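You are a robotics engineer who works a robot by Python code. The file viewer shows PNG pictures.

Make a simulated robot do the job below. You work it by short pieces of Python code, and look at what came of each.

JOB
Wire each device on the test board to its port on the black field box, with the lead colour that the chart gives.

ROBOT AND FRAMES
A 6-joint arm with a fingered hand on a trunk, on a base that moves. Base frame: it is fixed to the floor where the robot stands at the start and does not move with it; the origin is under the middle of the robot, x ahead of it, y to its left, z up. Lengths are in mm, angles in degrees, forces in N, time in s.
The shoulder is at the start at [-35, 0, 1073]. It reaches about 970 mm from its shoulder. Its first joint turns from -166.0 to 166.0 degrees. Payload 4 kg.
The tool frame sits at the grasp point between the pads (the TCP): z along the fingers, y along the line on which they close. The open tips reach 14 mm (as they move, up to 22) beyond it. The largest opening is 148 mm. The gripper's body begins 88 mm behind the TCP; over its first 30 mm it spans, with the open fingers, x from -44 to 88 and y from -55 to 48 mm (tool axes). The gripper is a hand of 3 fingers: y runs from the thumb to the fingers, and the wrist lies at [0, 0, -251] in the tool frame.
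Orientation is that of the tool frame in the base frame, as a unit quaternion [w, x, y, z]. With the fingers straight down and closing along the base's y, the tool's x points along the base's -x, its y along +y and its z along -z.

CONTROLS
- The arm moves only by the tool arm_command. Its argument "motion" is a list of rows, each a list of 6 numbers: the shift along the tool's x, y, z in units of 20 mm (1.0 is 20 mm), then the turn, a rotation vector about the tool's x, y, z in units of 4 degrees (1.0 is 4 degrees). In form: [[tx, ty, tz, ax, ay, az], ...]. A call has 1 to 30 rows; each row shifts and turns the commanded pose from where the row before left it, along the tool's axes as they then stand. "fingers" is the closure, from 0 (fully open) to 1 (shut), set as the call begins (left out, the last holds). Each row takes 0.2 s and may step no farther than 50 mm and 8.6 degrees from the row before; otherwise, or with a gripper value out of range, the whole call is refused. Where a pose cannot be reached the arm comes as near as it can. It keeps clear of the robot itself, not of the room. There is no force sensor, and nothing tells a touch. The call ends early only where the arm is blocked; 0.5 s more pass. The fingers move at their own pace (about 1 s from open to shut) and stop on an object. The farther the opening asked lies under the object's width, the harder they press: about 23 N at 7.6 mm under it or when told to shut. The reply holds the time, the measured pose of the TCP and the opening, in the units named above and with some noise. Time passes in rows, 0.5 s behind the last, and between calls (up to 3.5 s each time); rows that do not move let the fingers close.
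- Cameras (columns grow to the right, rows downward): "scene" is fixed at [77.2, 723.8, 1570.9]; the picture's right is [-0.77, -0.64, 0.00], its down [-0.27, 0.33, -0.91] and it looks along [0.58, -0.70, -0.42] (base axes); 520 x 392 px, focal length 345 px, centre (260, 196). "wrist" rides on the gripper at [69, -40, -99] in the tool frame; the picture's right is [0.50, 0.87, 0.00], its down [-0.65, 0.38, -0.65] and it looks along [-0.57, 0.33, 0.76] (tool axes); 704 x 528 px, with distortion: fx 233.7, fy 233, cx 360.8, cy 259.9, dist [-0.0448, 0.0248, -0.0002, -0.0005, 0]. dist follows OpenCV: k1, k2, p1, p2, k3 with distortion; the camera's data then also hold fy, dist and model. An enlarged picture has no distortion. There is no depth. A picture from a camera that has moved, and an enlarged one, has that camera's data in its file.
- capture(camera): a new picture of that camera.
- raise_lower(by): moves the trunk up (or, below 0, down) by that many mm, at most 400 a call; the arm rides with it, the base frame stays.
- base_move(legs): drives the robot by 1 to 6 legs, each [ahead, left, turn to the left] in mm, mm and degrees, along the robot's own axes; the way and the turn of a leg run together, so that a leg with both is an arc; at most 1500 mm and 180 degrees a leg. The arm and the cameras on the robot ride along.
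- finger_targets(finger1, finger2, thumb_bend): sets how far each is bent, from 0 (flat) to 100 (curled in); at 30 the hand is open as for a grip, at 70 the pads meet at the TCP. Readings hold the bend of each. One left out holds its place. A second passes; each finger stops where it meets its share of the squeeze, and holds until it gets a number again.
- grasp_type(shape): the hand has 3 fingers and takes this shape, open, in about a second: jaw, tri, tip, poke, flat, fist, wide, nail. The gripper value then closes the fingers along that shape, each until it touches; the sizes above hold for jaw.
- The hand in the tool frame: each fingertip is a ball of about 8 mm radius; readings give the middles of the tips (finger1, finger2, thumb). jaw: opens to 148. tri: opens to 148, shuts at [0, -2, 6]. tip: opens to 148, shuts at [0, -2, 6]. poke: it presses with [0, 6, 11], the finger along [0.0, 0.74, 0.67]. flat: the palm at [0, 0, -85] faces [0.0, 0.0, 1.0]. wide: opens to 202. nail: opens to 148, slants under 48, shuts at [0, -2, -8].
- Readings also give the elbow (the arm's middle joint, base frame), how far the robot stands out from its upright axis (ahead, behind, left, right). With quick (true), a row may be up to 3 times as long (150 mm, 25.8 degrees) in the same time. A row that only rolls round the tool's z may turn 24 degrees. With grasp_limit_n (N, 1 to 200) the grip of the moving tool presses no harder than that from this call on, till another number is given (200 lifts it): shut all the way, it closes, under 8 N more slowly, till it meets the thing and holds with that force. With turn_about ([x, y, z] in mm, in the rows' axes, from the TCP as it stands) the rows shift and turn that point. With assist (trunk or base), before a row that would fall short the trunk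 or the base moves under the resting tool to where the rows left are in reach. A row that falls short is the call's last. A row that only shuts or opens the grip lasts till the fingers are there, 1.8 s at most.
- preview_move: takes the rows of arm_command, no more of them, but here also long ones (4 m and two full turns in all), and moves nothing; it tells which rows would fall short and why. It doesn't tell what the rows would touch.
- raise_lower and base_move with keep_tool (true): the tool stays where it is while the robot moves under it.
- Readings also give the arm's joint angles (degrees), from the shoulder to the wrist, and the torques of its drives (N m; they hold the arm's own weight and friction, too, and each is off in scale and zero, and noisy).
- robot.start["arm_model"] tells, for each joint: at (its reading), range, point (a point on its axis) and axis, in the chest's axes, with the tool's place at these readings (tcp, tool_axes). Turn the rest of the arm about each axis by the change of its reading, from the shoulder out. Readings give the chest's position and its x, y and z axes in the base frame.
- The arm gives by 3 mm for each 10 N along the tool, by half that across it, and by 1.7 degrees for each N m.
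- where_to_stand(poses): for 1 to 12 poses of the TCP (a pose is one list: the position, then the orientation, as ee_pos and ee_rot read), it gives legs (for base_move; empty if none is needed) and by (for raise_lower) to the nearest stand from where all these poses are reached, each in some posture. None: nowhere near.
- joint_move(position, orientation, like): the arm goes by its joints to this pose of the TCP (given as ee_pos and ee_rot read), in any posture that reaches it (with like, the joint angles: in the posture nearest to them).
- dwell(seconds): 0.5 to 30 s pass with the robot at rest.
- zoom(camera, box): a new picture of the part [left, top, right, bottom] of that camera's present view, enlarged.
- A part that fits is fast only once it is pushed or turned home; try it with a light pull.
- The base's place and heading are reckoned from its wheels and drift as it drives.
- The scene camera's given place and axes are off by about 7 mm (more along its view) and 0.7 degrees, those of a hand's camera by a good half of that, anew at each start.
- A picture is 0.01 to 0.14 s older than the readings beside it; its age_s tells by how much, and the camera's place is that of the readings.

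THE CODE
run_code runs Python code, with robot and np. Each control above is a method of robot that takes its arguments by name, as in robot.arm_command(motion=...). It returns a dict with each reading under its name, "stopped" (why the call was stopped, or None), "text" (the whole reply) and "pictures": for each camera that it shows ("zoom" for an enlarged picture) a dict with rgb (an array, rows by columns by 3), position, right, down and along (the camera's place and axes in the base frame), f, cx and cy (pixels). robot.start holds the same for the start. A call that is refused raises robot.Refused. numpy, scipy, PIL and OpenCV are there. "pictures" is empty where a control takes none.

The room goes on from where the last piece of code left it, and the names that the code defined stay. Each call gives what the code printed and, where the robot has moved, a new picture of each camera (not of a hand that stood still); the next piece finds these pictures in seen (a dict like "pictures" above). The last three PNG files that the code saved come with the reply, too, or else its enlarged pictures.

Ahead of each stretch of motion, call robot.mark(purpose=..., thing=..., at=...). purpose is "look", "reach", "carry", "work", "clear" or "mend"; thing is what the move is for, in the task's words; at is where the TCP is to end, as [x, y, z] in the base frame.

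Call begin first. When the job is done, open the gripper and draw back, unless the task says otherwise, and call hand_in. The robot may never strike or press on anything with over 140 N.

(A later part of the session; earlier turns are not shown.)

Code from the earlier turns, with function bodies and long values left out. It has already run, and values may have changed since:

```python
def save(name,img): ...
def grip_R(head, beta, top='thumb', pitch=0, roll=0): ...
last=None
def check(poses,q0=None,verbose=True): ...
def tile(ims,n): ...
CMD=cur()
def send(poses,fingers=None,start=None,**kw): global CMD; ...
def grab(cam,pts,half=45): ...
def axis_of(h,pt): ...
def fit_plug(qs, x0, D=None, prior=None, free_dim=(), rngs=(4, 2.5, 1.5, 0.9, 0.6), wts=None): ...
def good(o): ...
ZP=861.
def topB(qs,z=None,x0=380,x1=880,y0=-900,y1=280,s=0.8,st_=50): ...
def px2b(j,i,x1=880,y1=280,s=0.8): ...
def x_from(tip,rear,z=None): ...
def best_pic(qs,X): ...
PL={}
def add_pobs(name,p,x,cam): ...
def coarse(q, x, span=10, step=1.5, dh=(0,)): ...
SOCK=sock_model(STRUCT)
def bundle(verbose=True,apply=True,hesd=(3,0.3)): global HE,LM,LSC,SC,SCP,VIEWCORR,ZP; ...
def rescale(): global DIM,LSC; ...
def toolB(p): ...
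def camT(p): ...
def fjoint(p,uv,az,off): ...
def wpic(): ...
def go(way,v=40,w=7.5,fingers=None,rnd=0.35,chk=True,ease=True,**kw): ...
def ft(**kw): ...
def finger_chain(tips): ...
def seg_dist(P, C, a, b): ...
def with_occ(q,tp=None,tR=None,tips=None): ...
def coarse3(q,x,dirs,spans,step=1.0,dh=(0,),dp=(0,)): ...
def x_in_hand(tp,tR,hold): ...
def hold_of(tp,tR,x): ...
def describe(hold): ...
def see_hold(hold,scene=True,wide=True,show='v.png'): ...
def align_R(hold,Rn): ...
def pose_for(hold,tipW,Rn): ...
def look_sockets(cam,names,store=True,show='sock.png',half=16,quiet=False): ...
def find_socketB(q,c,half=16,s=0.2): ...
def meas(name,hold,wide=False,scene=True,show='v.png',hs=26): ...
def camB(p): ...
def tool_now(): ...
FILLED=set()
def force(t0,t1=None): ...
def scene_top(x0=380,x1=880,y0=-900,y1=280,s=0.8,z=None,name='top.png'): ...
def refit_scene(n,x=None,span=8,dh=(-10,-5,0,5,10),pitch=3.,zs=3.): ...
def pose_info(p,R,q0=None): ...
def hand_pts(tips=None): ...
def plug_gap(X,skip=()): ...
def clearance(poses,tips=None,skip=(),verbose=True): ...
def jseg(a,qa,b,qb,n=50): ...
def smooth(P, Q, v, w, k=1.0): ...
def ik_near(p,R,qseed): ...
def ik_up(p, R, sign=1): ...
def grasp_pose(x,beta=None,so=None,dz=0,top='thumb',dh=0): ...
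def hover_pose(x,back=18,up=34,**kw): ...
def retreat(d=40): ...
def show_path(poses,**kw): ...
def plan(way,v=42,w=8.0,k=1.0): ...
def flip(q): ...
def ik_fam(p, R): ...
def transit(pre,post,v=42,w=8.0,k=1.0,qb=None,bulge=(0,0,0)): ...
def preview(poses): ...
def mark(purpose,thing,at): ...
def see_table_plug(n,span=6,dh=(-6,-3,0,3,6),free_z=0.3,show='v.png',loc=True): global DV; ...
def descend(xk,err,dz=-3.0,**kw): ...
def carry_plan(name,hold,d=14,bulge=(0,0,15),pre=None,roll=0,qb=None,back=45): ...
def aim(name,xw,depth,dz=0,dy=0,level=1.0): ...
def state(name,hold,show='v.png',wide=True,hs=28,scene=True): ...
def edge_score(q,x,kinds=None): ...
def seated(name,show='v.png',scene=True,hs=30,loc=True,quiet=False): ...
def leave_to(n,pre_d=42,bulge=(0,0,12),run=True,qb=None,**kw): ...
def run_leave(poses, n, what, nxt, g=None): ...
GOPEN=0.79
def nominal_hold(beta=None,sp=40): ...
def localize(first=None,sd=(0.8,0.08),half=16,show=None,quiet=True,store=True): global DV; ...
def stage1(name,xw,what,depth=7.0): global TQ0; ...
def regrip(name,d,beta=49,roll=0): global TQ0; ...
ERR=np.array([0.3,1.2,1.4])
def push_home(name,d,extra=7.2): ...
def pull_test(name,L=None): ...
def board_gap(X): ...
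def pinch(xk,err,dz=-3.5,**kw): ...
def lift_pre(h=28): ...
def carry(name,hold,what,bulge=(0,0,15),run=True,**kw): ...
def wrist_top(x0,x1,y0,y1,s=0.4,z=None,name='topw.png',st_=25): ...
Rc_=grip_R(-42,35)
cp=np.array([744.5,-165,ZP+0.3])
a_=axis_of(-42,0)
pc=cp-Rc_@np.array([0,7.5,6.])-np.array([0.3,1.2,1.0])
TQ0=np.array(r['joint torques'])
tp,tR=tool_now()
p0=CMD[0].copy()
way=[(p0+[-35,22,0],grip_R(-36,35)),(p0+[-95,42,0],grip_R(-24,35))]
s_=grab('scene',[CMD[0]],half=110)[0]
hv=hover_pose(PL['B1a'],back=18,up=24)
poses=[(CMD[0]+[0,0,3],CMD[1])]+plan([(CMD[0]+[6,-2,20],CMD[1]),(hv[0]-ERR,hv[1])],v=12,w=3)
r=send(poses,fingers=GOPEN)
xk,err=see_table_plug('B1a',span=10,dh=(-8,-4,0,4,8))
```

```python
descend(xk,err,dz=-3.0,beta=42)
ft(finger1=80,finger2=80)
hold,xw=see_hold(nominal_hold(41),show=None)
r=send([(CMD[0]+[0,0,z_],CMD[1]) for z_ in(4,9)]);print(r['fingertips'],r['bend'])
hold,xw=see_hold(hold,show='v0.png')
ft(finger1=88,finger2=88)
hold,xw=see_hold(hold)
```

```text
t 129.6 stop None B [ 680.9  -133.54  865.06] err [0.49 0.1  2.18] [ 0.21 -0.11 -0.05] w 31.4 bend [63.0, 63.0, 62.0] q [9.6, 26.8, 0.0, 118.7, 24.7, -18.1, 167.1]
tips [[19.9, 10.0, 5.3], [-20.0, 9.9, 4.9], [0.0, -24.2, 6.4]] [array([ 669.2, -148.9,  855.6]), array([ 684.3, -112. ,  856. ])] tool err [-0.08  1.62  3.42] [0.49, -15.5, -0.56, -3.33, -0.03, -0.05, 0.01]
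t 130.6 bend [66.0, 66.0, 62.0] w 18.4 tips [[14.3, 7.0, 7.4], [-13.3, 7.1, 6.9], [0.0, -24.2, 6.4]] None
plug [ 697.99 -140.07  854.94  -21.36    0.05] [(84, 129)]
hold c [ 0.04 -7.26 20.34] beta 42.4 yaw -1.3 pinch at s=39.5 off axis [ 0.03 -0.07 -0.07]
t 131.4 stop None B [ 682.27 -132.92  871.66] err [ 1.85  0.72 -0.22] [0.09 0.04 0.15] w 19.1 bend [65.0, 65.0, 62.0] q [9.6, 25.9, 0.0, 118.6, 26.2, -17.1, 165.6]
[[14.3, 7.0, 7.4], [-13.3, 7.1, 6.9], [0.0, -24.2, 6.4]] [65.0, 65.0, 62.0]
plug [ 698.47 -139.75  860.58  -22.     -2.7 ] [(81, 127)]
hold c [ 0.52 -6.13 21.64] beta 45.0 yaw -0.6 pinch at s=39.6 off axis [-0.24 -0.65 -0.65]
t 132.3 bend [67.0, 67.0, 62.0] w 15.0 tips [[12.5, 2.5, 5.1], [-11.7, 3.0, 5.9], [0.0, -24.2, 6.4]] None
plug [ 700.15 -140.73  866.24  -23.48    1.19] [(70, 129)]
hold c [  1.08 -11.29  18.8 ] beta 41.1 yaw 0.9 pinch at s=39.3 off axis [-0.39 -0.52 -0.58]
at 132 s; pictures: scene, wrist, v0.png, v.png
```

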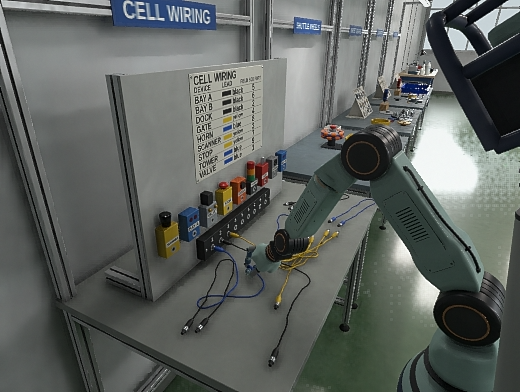

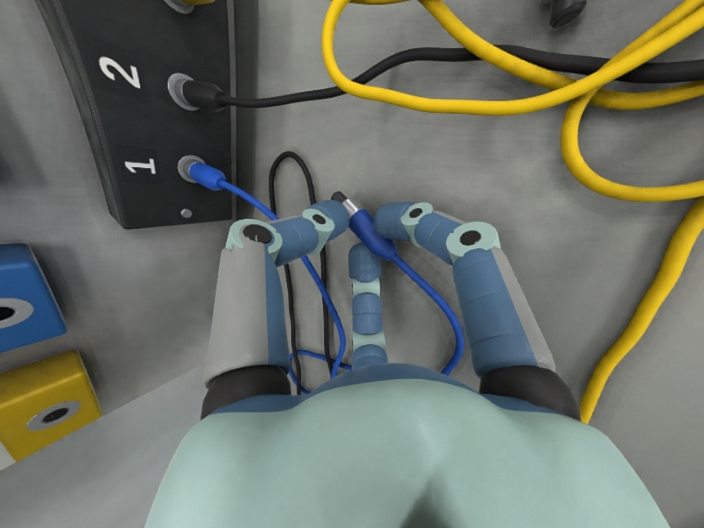

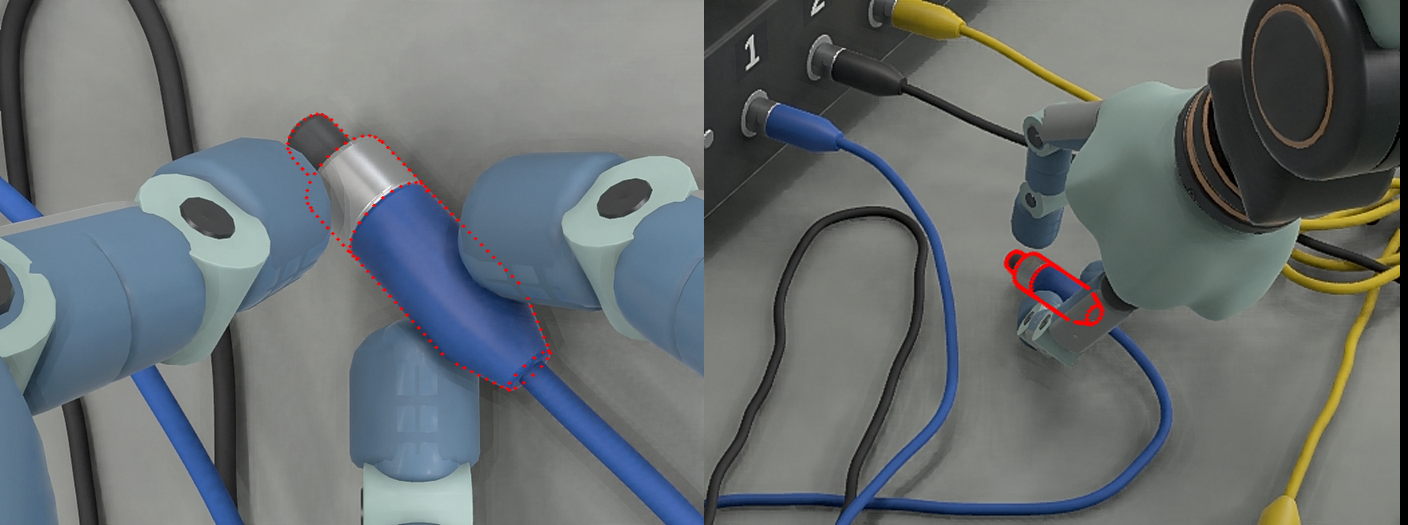

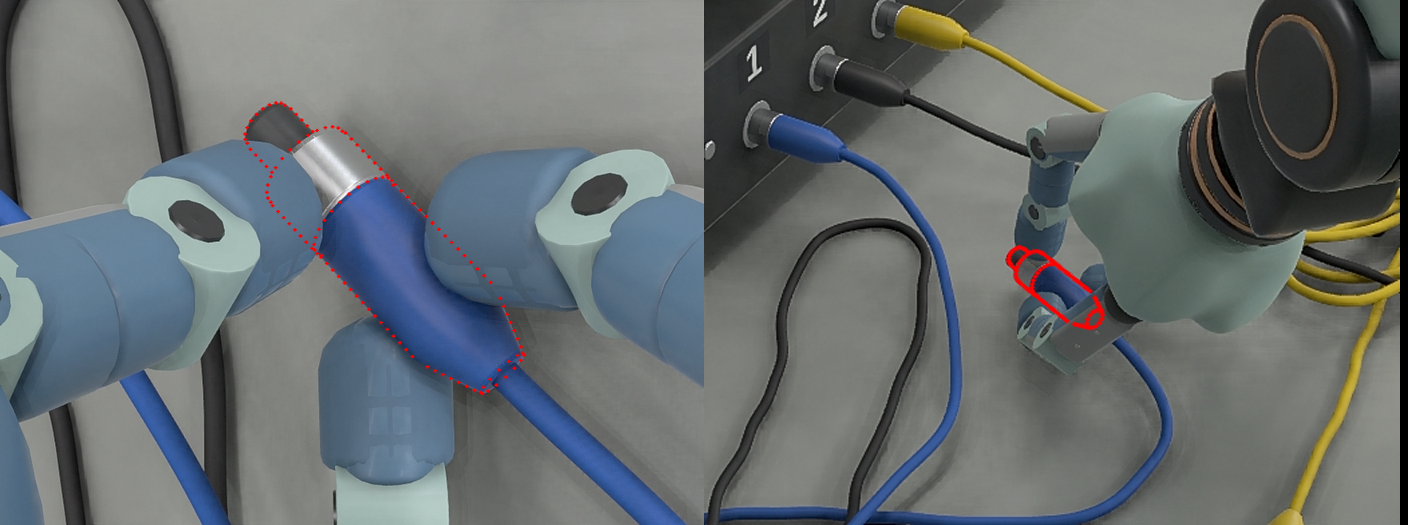

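```python
ft(finger1=94,finger2=94,thumb_bend=63)
hold,xw=see_hold(hold)
```

```text
t 133.2 bend [68.0, 68.0, 63.0] w 10.5 tips [[13.2, 0.6, 5.4], [-12.7, 0.8, 5.8], [0.1, -21.2, 5.7]] None
plug [ 701.83 -140.5   866.96  -24.74    3.84] [(58, 129)]
hold c [  0.23 -12.92  19.17] beta 38.5 yaw 2.1 pinch at s=39.1 off axis [ 0.73 -1.32 -1.7 ]
at 133 s; pictures: scene, wrist, v.png
```

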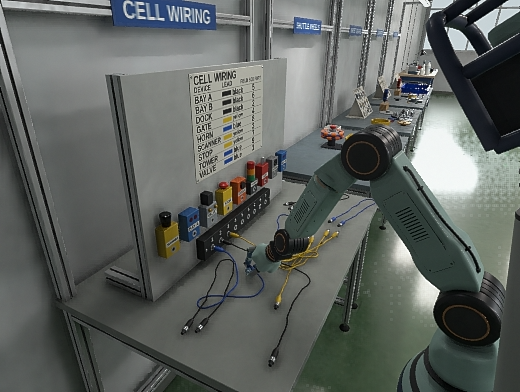

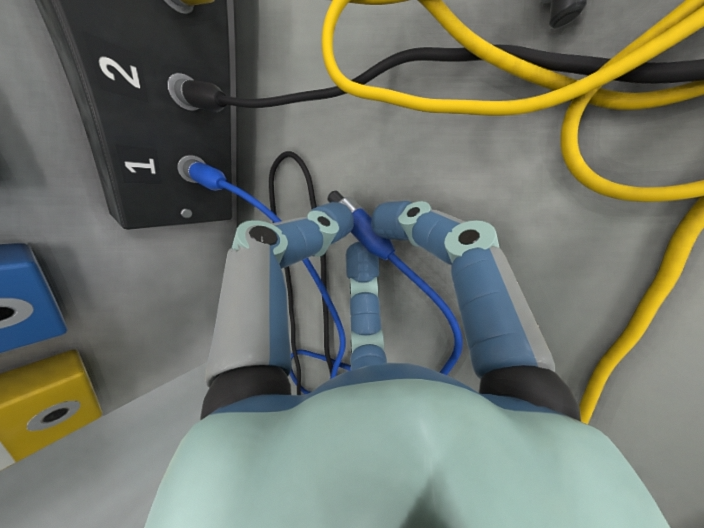

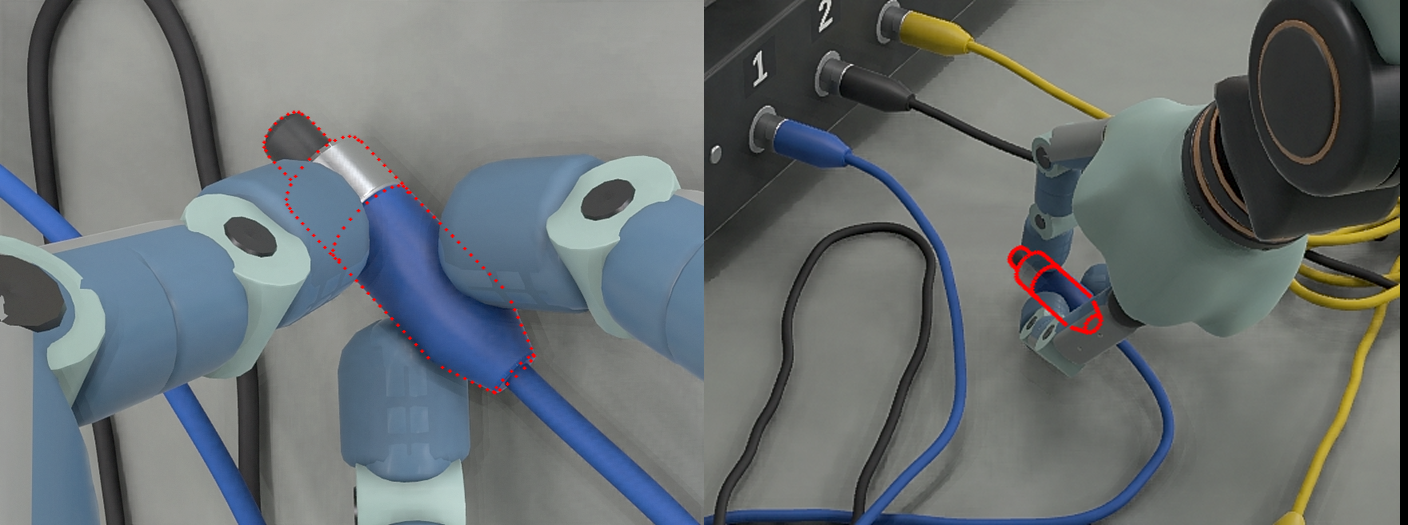

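```python
poses=carry('VALVE',hold,'blue lead, second plug, to VALVE',bulge=(-15,15,10),run=False)
```

```text
ik ok True n 8 end [ 17.  24.   0.  88.  36.  25. 133.] min [ 10.  15.   0.  88.  26. -17. 130.] max [ 18.  26.   0. 119.  51.  25. 166.] maxstep 25.2
clearance {'board': (18.4, 'j2', 7), 'table': (15.0, 'tip', 0), 'plugs': (78.7, 'tip', 1)}
[[ 680. -134.  879.   10.   25.  119.   27.  -17.  165.]
 [ 684. -129.  924.   11.   19.  118.   31.   -8.  156.]
 [ 709. -131.  988.   15.   15.  108.   40.   11.  135.]
 [ 768. -147. 1014.   18.   22.   92.   38.   24.  130.]]
at 133 s; pictures: none, as the robot has not moved
```

```python
def carry_plan(name,hold,d=14,bulge=(0,0,15),pre=None,roll=0,qb=None,back=45,v=32,w=7.5):
    b=np.degrees(np.arctan2(hold[1][2],-hold[1][1]))
    pi,Ri=pose_for(hold,SOCK[name]-[d,0,0],grip_R(0,b,roll=roll));pi=pi-ERR
    return transit(pre or [],[(pi+[-back,0,10 if name.isdigit() else 0],Ri),(pi,Ri)],bulge=bulge,v=v,w=w,qb=qb)
out=carry('VALVE',hold,'blue lead, second plug, to VALVE',bulge=(-15,15,10),v=22)
if len(out)==3: hold,xa,xb=out
```

```text
ik ok True n 12 end [ 17.  24.   0.  88.  36.  25. 133.] min [ 10.  16.   0.  88.  26. -17. 126.] max [ 18.  26.   0. 119.  43.  25. 166.] maxstep 11.1
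clearance {'board': (18.4, 'j2', 11), 'table': (12.1, 'tip', 0), 'plugs': (78.6, 'tip', 2)}
[[ 680. -134.  876.   10.   25.  119.   27.  -17.  165.]
 [ 681. -132.  903.   10.   22.  119.   31.  -13.  159.]
 [ 687. -126.  943.   11.   17.  116.   33.   -3.  151.]
 [ 705. -129.  979.   15.   16.  110.   41.    9.  135.]
 [ 734. -143. 1005.   18.   18.  101.   43.   20.  126.]
 [ 774. -147. 1011.   18.   23.   91.   38.   24.  131.]]
t 136.1 stop None B [ 784.7  -146.73 1012.36] err [0.03 0.35 1.79] [0.19 0.17 0.21] w 11.0 bend [68.0, 68.0, 63.0] q [17.4, 24.6, 0.0, 87.9, 35.6, 25.4, 133.4]
[[12.8, 2.1, 5.2], [-12.7, 0.8, 5.8], [0.1, -21.2, 5.7]]
localize ['VALVE'] [-0.58 -0.15 -0.49 -0.01  0.02  0.  ] rms 0.03
wrist: tip [-13.45  -1.16   2.65] ang [-2.87  3.33] [(66, 129)]
both: tip [-13.45  -0.38   1.06] ang [-1.01 -0.21] [(59, 129), (55, 129)]
hold c [  1.37 -13.38  18.2 ] beta 35.2 yaw 5.1 pinch at s=39.5 off axis [ 0.4  -1.03 -1.53]
[1.12 2.14 1.84]
at 137 s; pictures: scene, wrist, v.png
```

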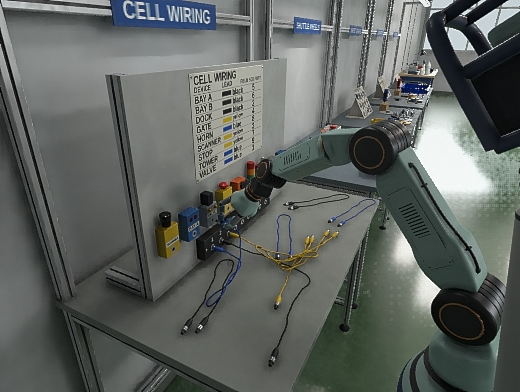

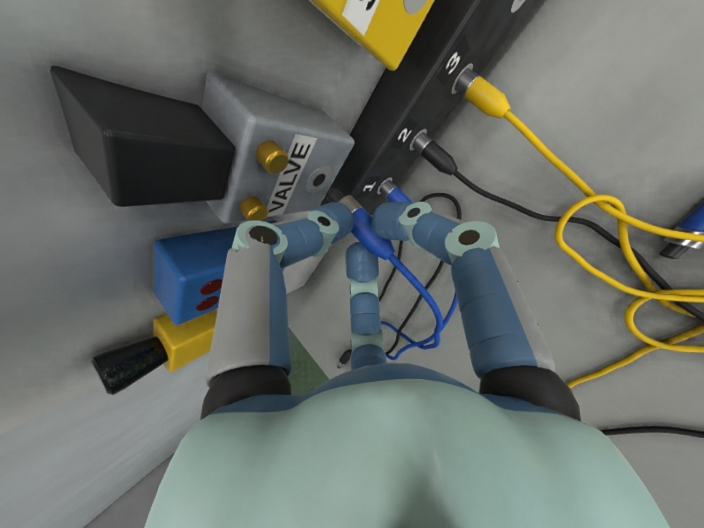

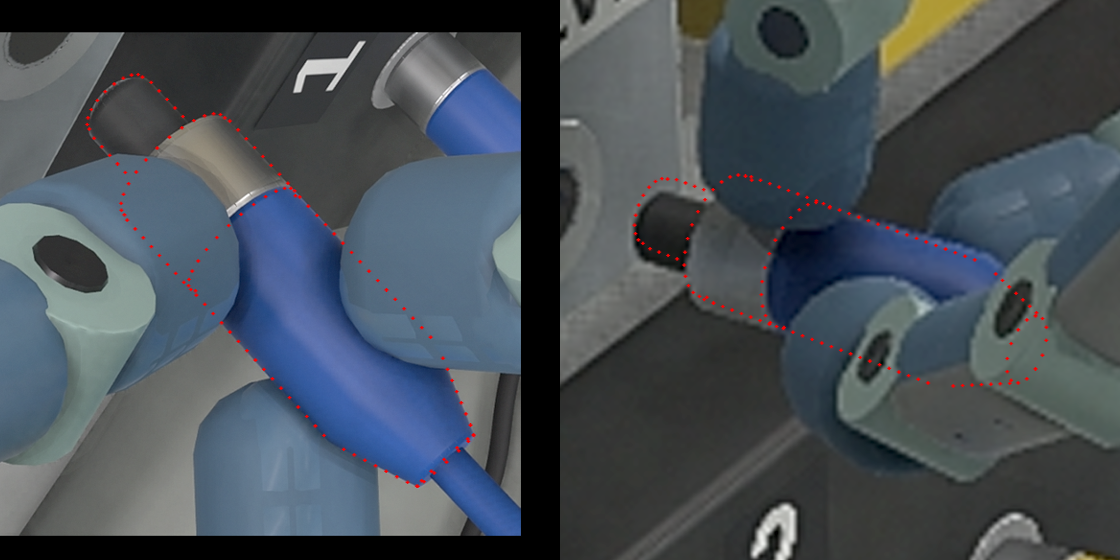

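```python
d,xw,hold=stage1('VALVE',xb,'blue lead, second plug, into VALVE',depth=6.0)
```

```text
t 138.5 stop None B [ 804.66 -145.82 1010.36] err [0.53 1.64 1.  ] [ 0.24 -0.19 -0.07] w 11.4 bend [68.0, 68.0, 63.0] q [17.0, 27.3, 0.0, 83.6, 34.9, 26.5, 134.1]
no sockets
SEATED depth 2.5 (scan 2.5) off [0.02 0.04] ang [-0.64  1.23] [(51, 129), (35, 129)] force [3.76 0.01 0.24] tool err [-1.57  2.47  1.02]
hold c [  1.2  -12.62  17.59] beta 37.7 yaw 3.7 pinch at s=39.4 off axis [-0.65  0.05  0.14]
tips [[12.0, 3.4, 4.9], [-13.4, 2.1, 6.9], [0.1, -21.2, 5.7]] [68.0, 68.0, 63.0]
at 138 s; pictures: scene, wrist, v.png
```

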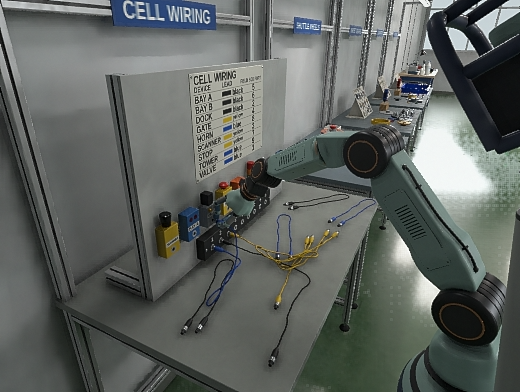

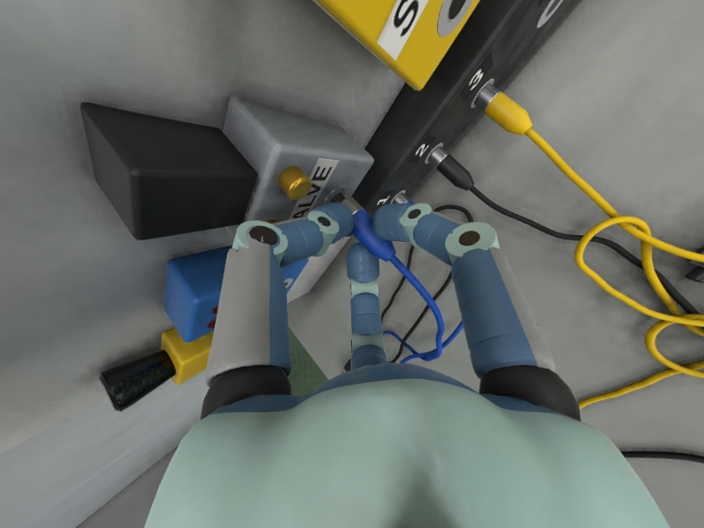

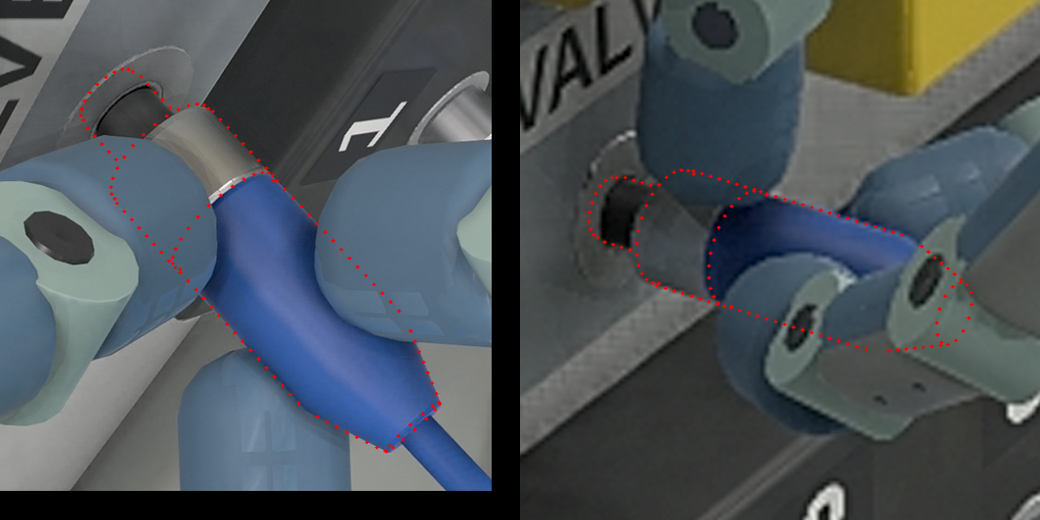

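```python
r=send([(CMD[0]+[x,0,0],CMD[1]) for x in(1.7,3.4)])
d,xw,hold=seated('VALVE')
```

```text
t 139.3 stop None B [ 805.73 -145.64 1010.36] err [-1.81  1.82  1.  ] [ 0.15 -0.26 -0.1 ] w 12.0 bend [68.0, 67.0, 63.0] q [17.0, 27.7, 0.0, 82.8, 34.2, 26.9, 134.8]
no sockets
SEATED depth 4.6 (scan 4.5) off [-0.04  0.06] ang [-0.27  1.31] [(42, 129), (38, 129)] force [ 6.71 -0.21  0.47] tool err [-2.08  1.26  2.5 ]
hold c [  0.14 -11.1   18.32] beta 37.7 yaw 3.3 pinch at s=39.6 off axis [-0.36 -1.06 -1.34]
tips [[11.9, 4.0, 4.3], [-14.6, 2.6, 5.8], [0.1, -21.2, 5.7]] [68.0, 67.0, 63.0]
at 139 s; pictures: scene, wrist, v.png
```

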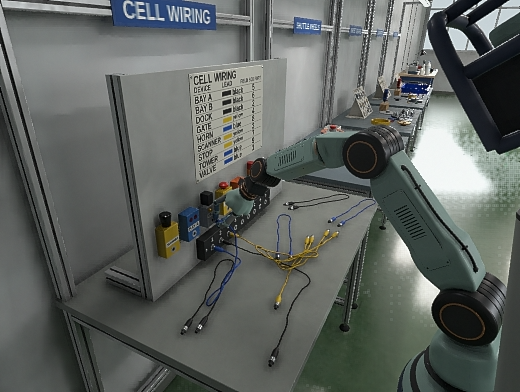

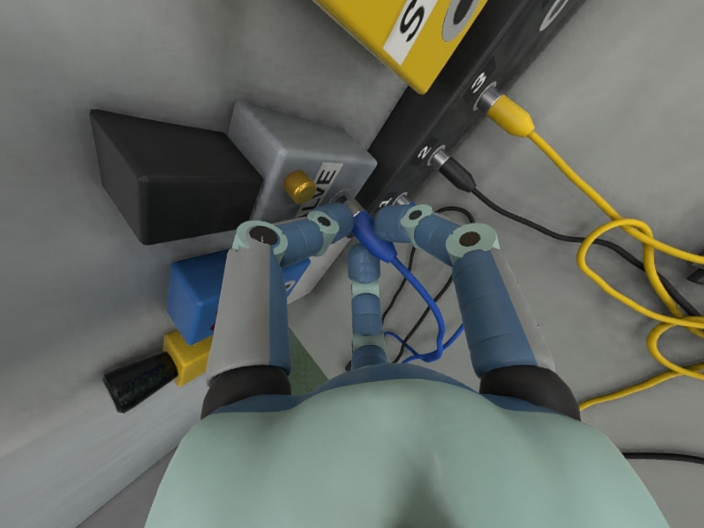

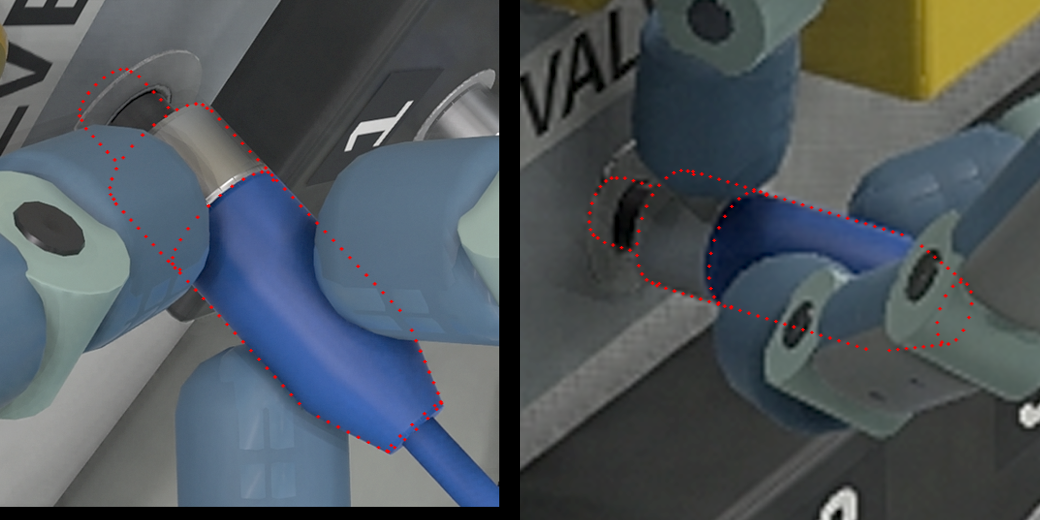

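```python
ERR=np.array([0.5,1.7,1.5])
d,xw,hold=regrip('VALVE',d)
def taper_ok(hold):
    c,a=hold;t=np.array(last['fingertips']);m=(t[0]+t[1])/2;s=20+(c-m)@a;off=m-(c-(s-20)*a);n=np.array([0,-a[2],a[1]])
    return s,off@n/np.linalg.norm(n),off[0]
print(taper_ok(hold))
```

```text
t 140.7 stop None B [ 796.11 -147.   1009.56] err [1.26 0.06 0.83] [0.03 0.1  0.04] w 28.9 bend [62.0, 62.0, 62.0] q [17.2, 24.0, 0.0, 95.6, 78.7, 15.0, 92.5]
localize ['4'] [-0.68 -0.04 -0.26  0.    0.03 -0.01] rms 0.01
SEATED depth 5.2 (scan 4.5) off [-0.11  0.26] ang [-1.21  3.79] [(71, 127), (68, 129)] force [0. 0. 0.] tool err [1.51 1.63 1.47]
hold c [ -0.51 -14.86  26.64] beta 45.2 yaw 1.1 pinch at s=52.8 off axis [1.47 2.87 2.81]
tips [[20.4, 11.2, 6.2], [-19.7, 11.0, 6.2], [0.1, -23.1, 6.5]] [62.0, 62.0, 62.0]
(np.float64(52.76938380177781), np.float64(-4.021817048538615), np.float64(1.4658418687527988))
at 141 s; pictures: scene, wrist, v0.png
```

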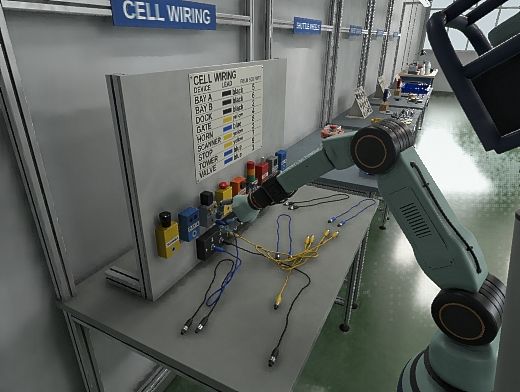

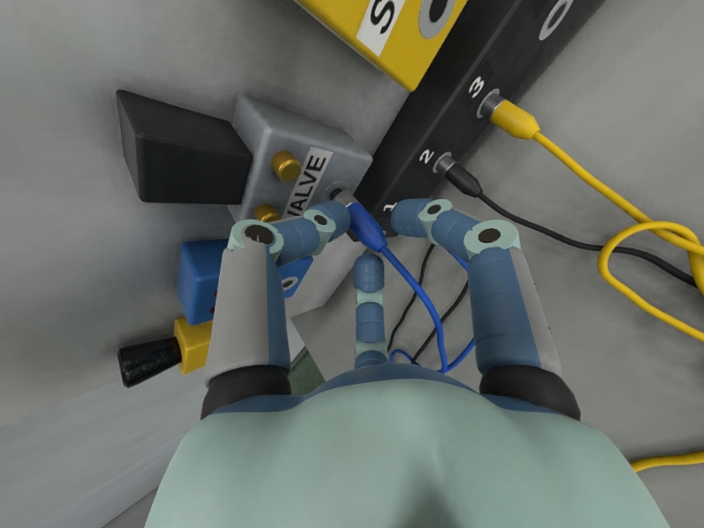

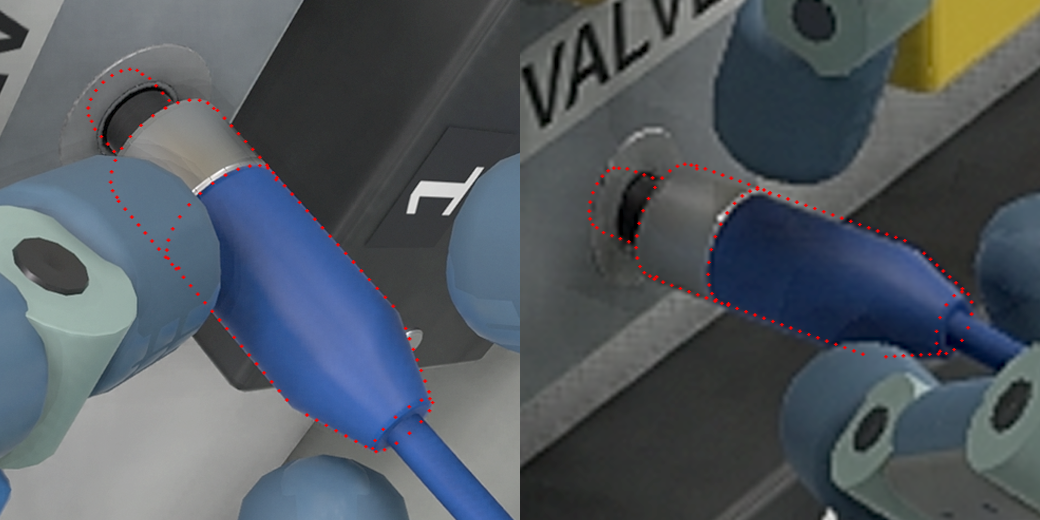

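```python
def finish(name,d):
    ft(finger1=80,finger2=80,thumb_bend=66)
    d,xw,hold=seated(name,show='v1.png');s,oz,ox=taper_ok(hold);print('taper',round(s,1),round(oz,1),round(ox,1))
    if not(48.5<s<53.5 and -3.5<oz<2.0): print('CHECK GRIP');return d,xw,hold
    d,xw,hold=push_home(name,d)
    if d>9.3:
        d,xw,hold=pull_test(name)
        if d>9.3: FILLED.add(name);print('DONE',name)
    return d,xw,hold
d,xw,hold=finish('VALVE',d)
```

```text
t 142.6 bend [71.0, 70.0, 66.0] w 7.3 tips [[10.0, 4.0, 0.9], [-11.1, 5.3, 1.9], [-0.6, -15.5, 5.9]] None
localize ['4'] [-0.83 -0.17 -0.25 -0.    0.03 -0.01] rms 0.02
SEATED depth 5.1 (scan 5.5) off [ 0.02 -0.03] ang [ 0.46 -0.35] [(45, 127), (44, 129)] force [ 2.78 -0.51 -2.53] tool err [1.2  1.57 1.41]
hold c [ -0.1  -15.91  26.04] beta 49.4 yaw -0.6 pinch at s=52.1 off axis [-0.76 -0.32 -0.28]
tips [[10.0, 4.0, 0.9], [-11.1, 5.3, 1.9], [-0.6, -15.5, 5.9]] [71.0, 70.0, 66.0]
taper 52.1 0.4 -0.8
t 144.1 stop None B [ 803.26 -146.12 1008.96] err [-3.74  0.94  0.23] [-0.04  0.18  0.01] w 10.7 bend [71.0, 70.0, 66.0] q [16.9, 25.2, 0.0, 93.4, 74.5, 15.1, 96.9]
localize ['4'] [-0.41 -0.23 -0.08 -0.01  0.02 -0.01] rms 0.02
SEATED depth 10.7 (scan 11.0) off [0.15 0.24] ang [0.91 1.5 ] [(19, 127), (33, 129)] force [12.39 -0.8  -1.37] tool err [-3.49  1.45  0.72]
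hold c [ -0.14 -14.99  24.36] beta 47.4 yaw -0.9 pinch at s=50.6 off axis [-1.04 -0.45 -0.43]
tips [[9.9, 5.2, 2.0], [-11.3, 5.3, 0.9], [-0.3, -18.0, 7.3]] [71.0, 70.0, 66.0]
t 145.2 stop None B [ 801.78 -145.9  1008.56] err [ 2.36  1.16 -0.17] [ 0.04 -0.09 -0.03] w 6.6 bend [71.0, 70.0, 65.0] q [17.0, 24.6, 0.0, 94.4, 77.2, 15.0, 94.0]
localize ['4'] [-0.54  0.73 -0.48  0.03  0.03  0.  ] rms 0.04
SEATED depth 10.7 (scan 10.5) off [-0.03 -0.  ] ang [-0.1   0.03] [(26, 127), (34, 129)] force [-0.51  0.08 -1.43] tool err [1.99 1.71 0.69]
hold c [ -0.08 -16.51  25.78] beta 49.0 yaw 0.1 pinch at s=51.8 off axis [ 0.1  -0.31 -0.27]
tips [[11.0, 4.0, 1.2], [-11.0, 4.1, 1.8], [0.5, -16.7, 4.8]] [71.0, 70.0, 65.0]
DONE VALVE
at 145 s; pictures: scene, wrist, v1.png, v0.png, v.png
```

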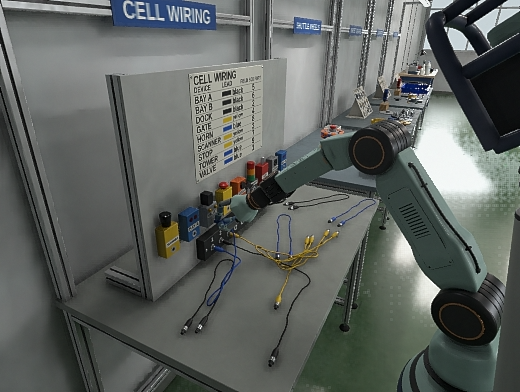

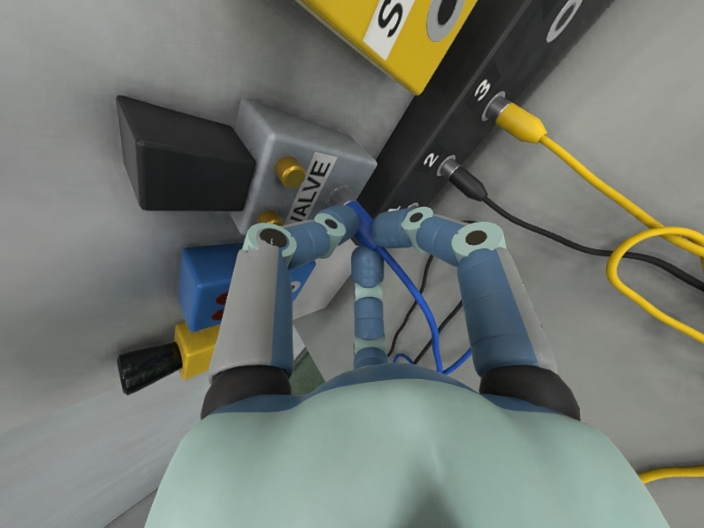

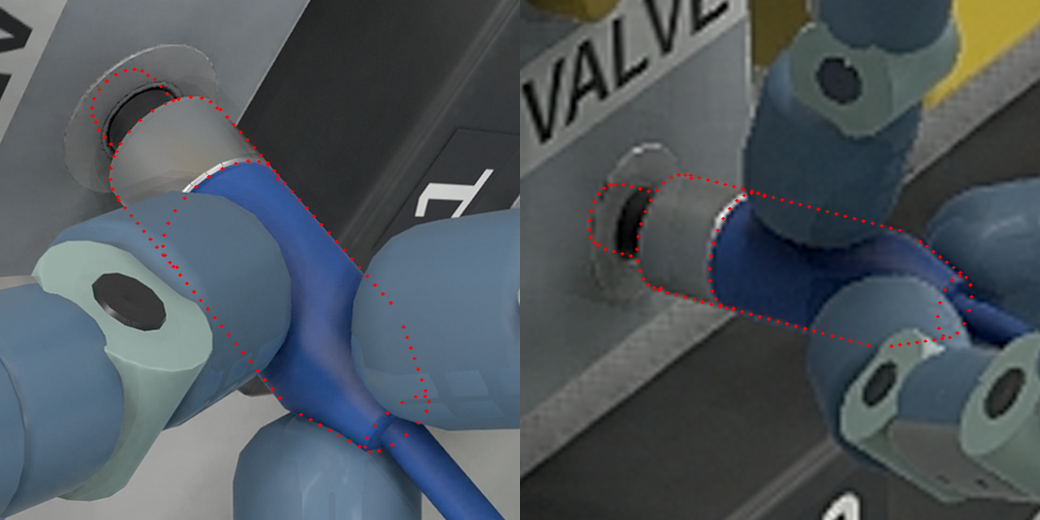

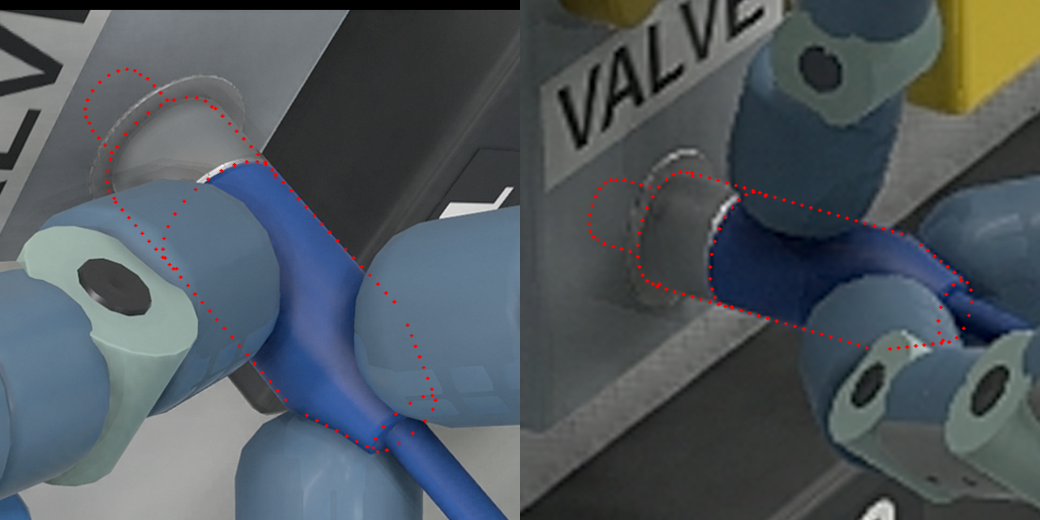

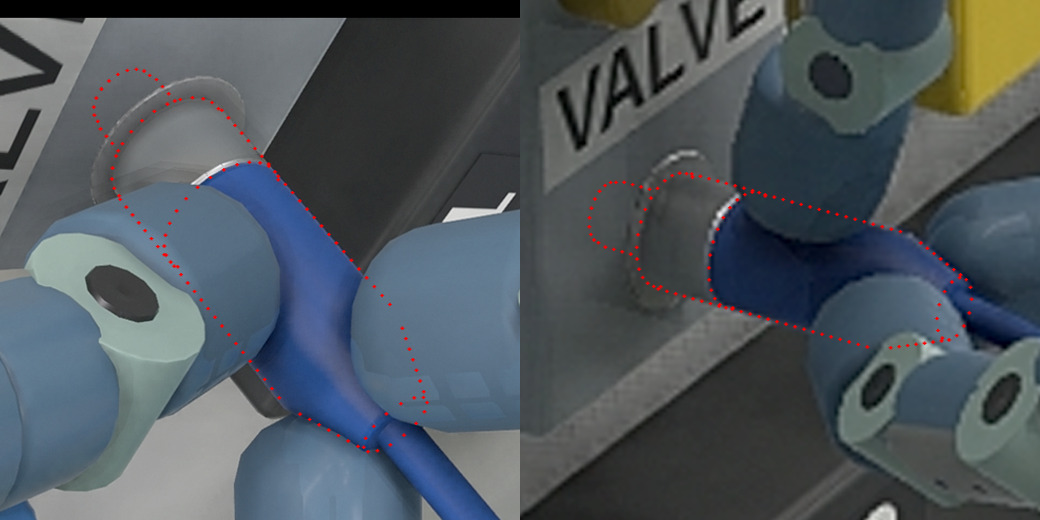

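```python
def pull_test(name,L=None):
    if L is None: L=max(4.,min(10.,(ERR[0]-(tool_now()[0]-CMD[0])[0])+4.4))
    send([(CMD[0]+[-x,0,0],CMD[1]) for x in np.linspace(0,L,4)[1:]])
    return seated(name,show='v.png')
SQ,_=scene_top(y0=-600,y1=260,s=0.6)
PL['K1a']=np.array([724,167,ZP,97,0.]);PL['K1b']=np.array([692,144,ZP,88,0.])
save('v0.png',tile([refit_scene(n,span=12,dh=(-15,-10,-5,0,5,10,15)) for n in('K1a','K1b','Y1a','K2b')],4))
```

```text
K1a [724.2  166.5  855.17  99.92   0.03] [(103, 143)]
K1b [692.8  145.23 855.17  96.87  -0.02] [(85, 143)]
Y1a [545.55 -33.13 855.17 101.35  -0.01] [(114, 143)]
K2b [475.02 146.38 855.17  96.26   0.01] [(114, 143)]
at 145 s; pictures: top.png, v0.png
```

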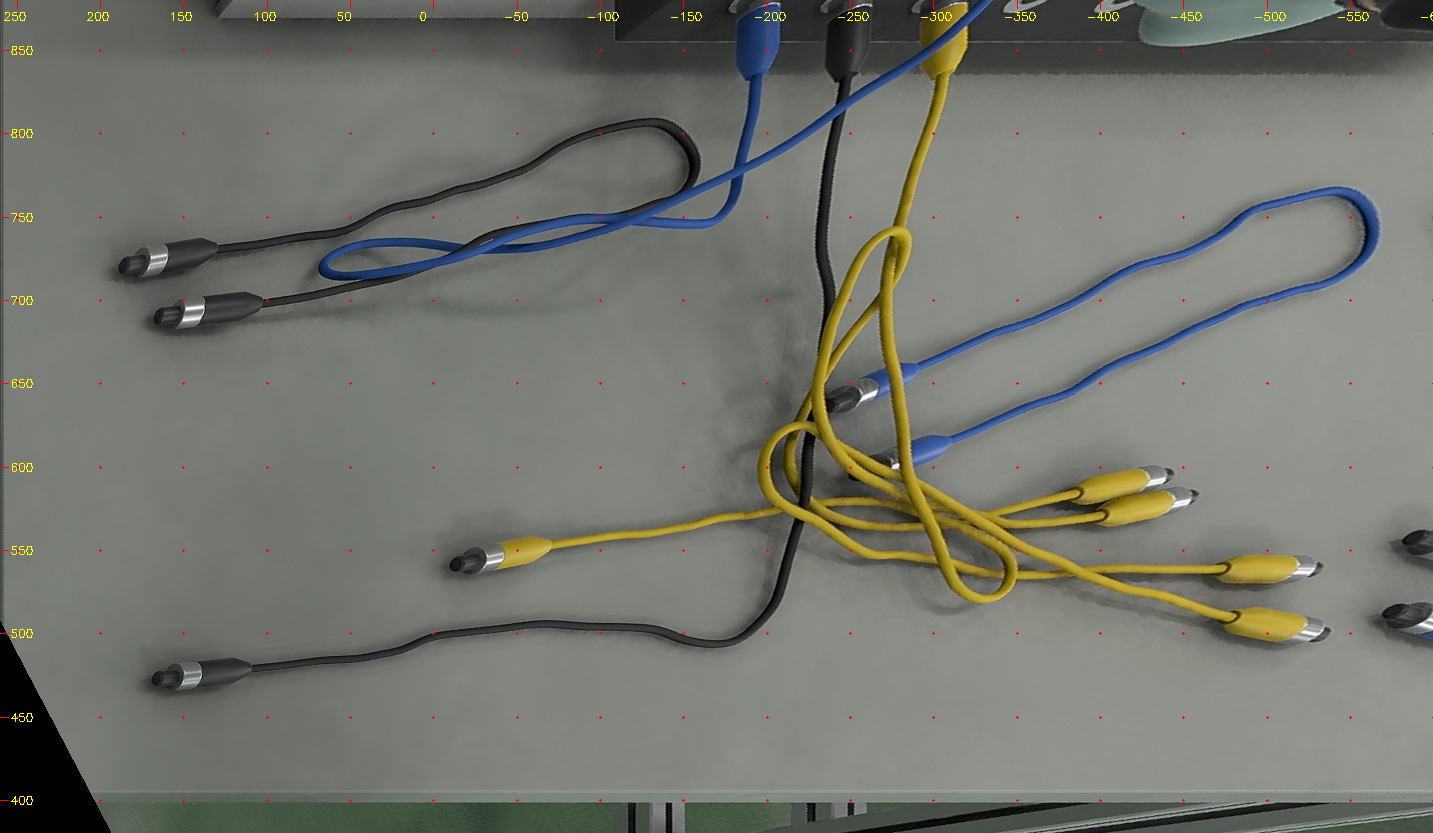

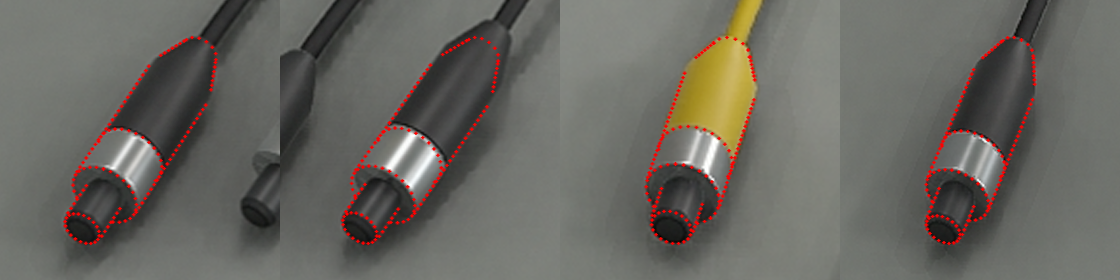

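```python
x=PL['K1b'].copy();q=camB(grab('scene',[x[:3]],half=45)[0])
best=None
for pt in(0,-3,-6,-9):
    x0=x.copy();x0[4]=pt;x0[2]=ZP+10*np.sin(np.radians(-pt))
    x0=coarse3(q,x0,((1,0,0),(0,1,0)),(4,4),dh=(-3,0,3))
    xx,_,ql=fit_plug([q],x0,prior=lambda x:[(x[2]-ZP+10*np.sin(np.radians(min(x[4],0))))*3],rngs=(2,1.5,1));print(xx,ql)
    if best is None or ql[0][0]>best[1]: best=(xx,ql[0][0])
PL['K1b']=best[0]
def hover_pose(x,back=18,up=34,**kw):
    x=np.array(x,float);x[4]=0
    p,R=grasp_pose(x,**kw);return p-back*axis_of(x[3],0)+[0,0,up],R
def leave_to(n,pre_d=42,bulge=(0,0,12),qb=None,via=None,v=42,w=8.0,**kw):
    hv=hover_pose(PL[n],back=18,up=32,**kw);hv=(hv[0]-ERR,hv[1])
    poses=transit([retreat(pre_d)]+(via or []),[(hv[0]+[0,0,18]-6*axis_of(PL[n][3],0),hv[1]),hv],bulge=bulge,qb=qb,v=v,w=w)
    poses=[CMD]+poses
    show_path(poses,skip=tuple(k for k in FILLED if np.linalg.norm(SOCK[k]-CMD[0])<60))
    return poses
poses=leave_to('K1b',pre_d=55,bulge=(-35,0,25),beta=41)
```

```text
[692.19 144.55 856.59  92.39  -8.17] [(101, 143)]
[692.2  144.55 856.59  92.37  -8.13] [(101, 143)]
[692.2  144.57 856.6   92.28  -8.21] [(97, 143)]
[692.19 144.56 856.61  92.27  -8.25] [(97, 143)]
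ik ok True n 15 end [ 6. 41.  0. 79. 46. 67. 56.] min [ 6. 14.  0. 79. 46. 15. 56.] max [ 19.  41.   0. 106.  78.  67.  95.] maxstep 5.6
clearance {'board': (11.9, 'j3', 0), 'table': (35.9, 'tip', 14), 'plugs': (84.0, 'tip', 0)}
[[ 799. -147. 1009.   17.   24.   95.   78.   15.   93.]
 [ 753. -135. 1045.   19.   16.  102.   72.   19.   95.]
 [ 720.  -89. 1036.   19.   14.  105.   66.   29.   88.]
 [ 698.  -44. 1019.   18.   15.  105.   62.   38.   81.]
 [ 687.   -2.  997.   16.   19.  102.   57.   47.   74.]
 [ 685.   38.  969.   13.   25.   95.   52.   55.   68.]
 [ 689.   77.  937.    9.   34.   86.   48.   63.   61.]
 [ 693.  107.  899.    6.   41.   79.   46.   67.   56.]]
at 145 s; pictures: 1123_zoom.png
```

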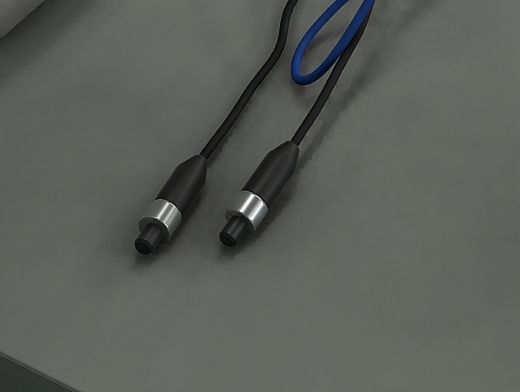

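```python
import inspect
print(PL)
print(FILLED)
r=robot.capture(camera='scene')
from PIL import Image
Image.fromarray(r['pictures']['scene']['rgb']).resize((1040,784),Image.LANCZOS).save('sc.png')
```

```text
{'K1a': array([724.2 , 166.5 , 855.17,  99.92,   0.03]), 'K1b': array([692.19, 144.55, 856.59,  92.39,  -8.17]), 'K2a': array([515.61, 112.67, 861.  ,  94.33,  -0.02]), 'K2b': array([475.02, 146.38, 855.17,  96.26,   0.01]), 'B1a': array([ 701.36, -132.17,  855.17,  -21.32,    0.  ]), 'B1b': array([ 571.36, -116.3 ,  855.17, -124.63,    0.01]), 'B2a': array([ 640.22, -245.75,  861.01,  113.54,   -0.05]), 'B2b': array([ 598.19, -263.9 ,  861.01,  113.53,   -0.06]), 'B3a': array([ 548.18, -596.74,  861.01,   73.77,   -0.04]), 'B3b': array([ 504.06, -584.09,  861.01,   73.73,   -0.03]), 'K3a': array([ 776.59, -658.27,  861.01,   51.04,   -0.03]), 'K3b': array([ 740.66, -629.64,  861.  ,   51.31,   -0.02]), 'Y1a': array([545.55, -33.13, 855.17, 101.35,  -0.01]), 'Y1b': array([495.21,  -3.07, 855.17,  93.07,   0.01]), 'Y2a': array([ 610.34, -397.48,  861.  ,  -73.98,    0.02]), 'Y2b': array([ 592.15, -408.19,  861.  ,  -60.83,    0.03]), 'Y3a': array([ 535.28, -490.13,  861.  ,  -88.65,    0.04]), 'Y3b': array([ 491.75, -497.2 ,  861.  ,  -93.93,    0.05])}
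{'2', 'VALVE', '1', '3'}
at 145 s; pictures: sc.png
```

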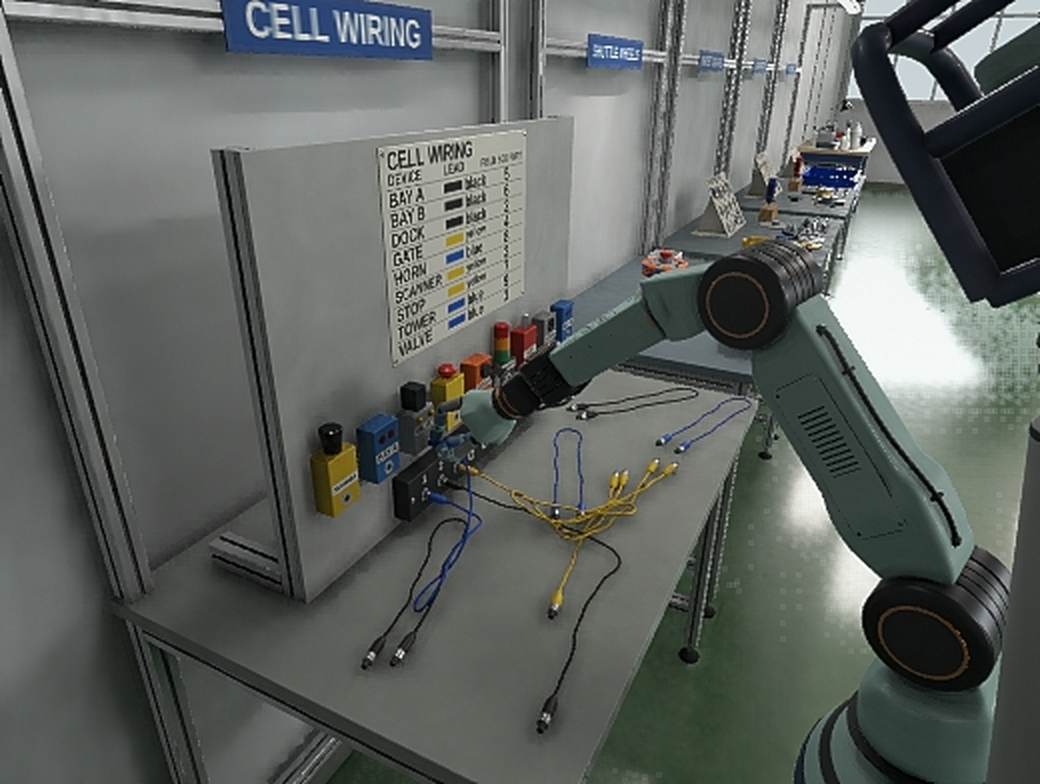

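```python
poses=leave_to('K1b',pre_d=55,bulge=(-35,0,25),beta=41)
ok,Qs=check(poses,verbose=False)
if ok and np.abs(np.diff(Qs,axis=0)).max()<25:
    xk,err=run_leave(poses,'K1b','blue lead','black lead, first plug')
    qs,im=wrist_top(560,800,0,240,s=0.3)
```

```text
ik ok True n 15 end [ 6. 41.  0. 79. 46. 67. 56.] min [ 6. 14.  0. 79. 46. 15. 56.] max [ 19.  41.   0. 106.  78.  67.  95.] maxstep 5.6
clearance {'board': (11.9, 'j3', 0), 'table': (35.9, 'tip', 14), 'plugs': (84.0, 'tip', 0)}
[[ 799. -147. 1009.   17.   24.   95.   78.   15.   93.]
 [ 753. -135. 1045.   19.   16.  102.   72.   19.   95.]
 [ 720.  -89. 1036.   19.   14.  105.   66.   29.   88.]
 [ 698.  -44. 1019.   18.   15.  105.   62.   38.   81.]
 [ 687.   -2.  997.   16.   19.  102.   57.   47.   74.]
 [ 685.   38.  969.   13.   25.   95.   52.   55.   68.]
 [ 689.   77.  937.    9.   34.   86.   48.   63.   61.]
 [ 693.  107.  899.    6.   41.   79.   46.   67.   56.]]
t 149.8 stop None B [694.14 109.12 899.86] err [0.97 1.65 0.83] [ 0.06 -0.07  0.09] w 30.0 bend [62.0, 62.0, 62.0] q [5.7, 40.9, 0.0, 78.7, 46.2, 66.5, 56.4]
[[20.2, 11.3, 5.9], [-19.6, 10.2, 6.1], [-0.2, -22.7, 5.6]]
K1b [692.23 144.85 855.05  90.22  -5.93] [(85, 127)] moved [ 0.04  0.3  -1.54 -2.17  2.24] tool err [0.43 1.16 0.91]
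at 150 s; pictures: scene, wrist, v.png, topw.png
```

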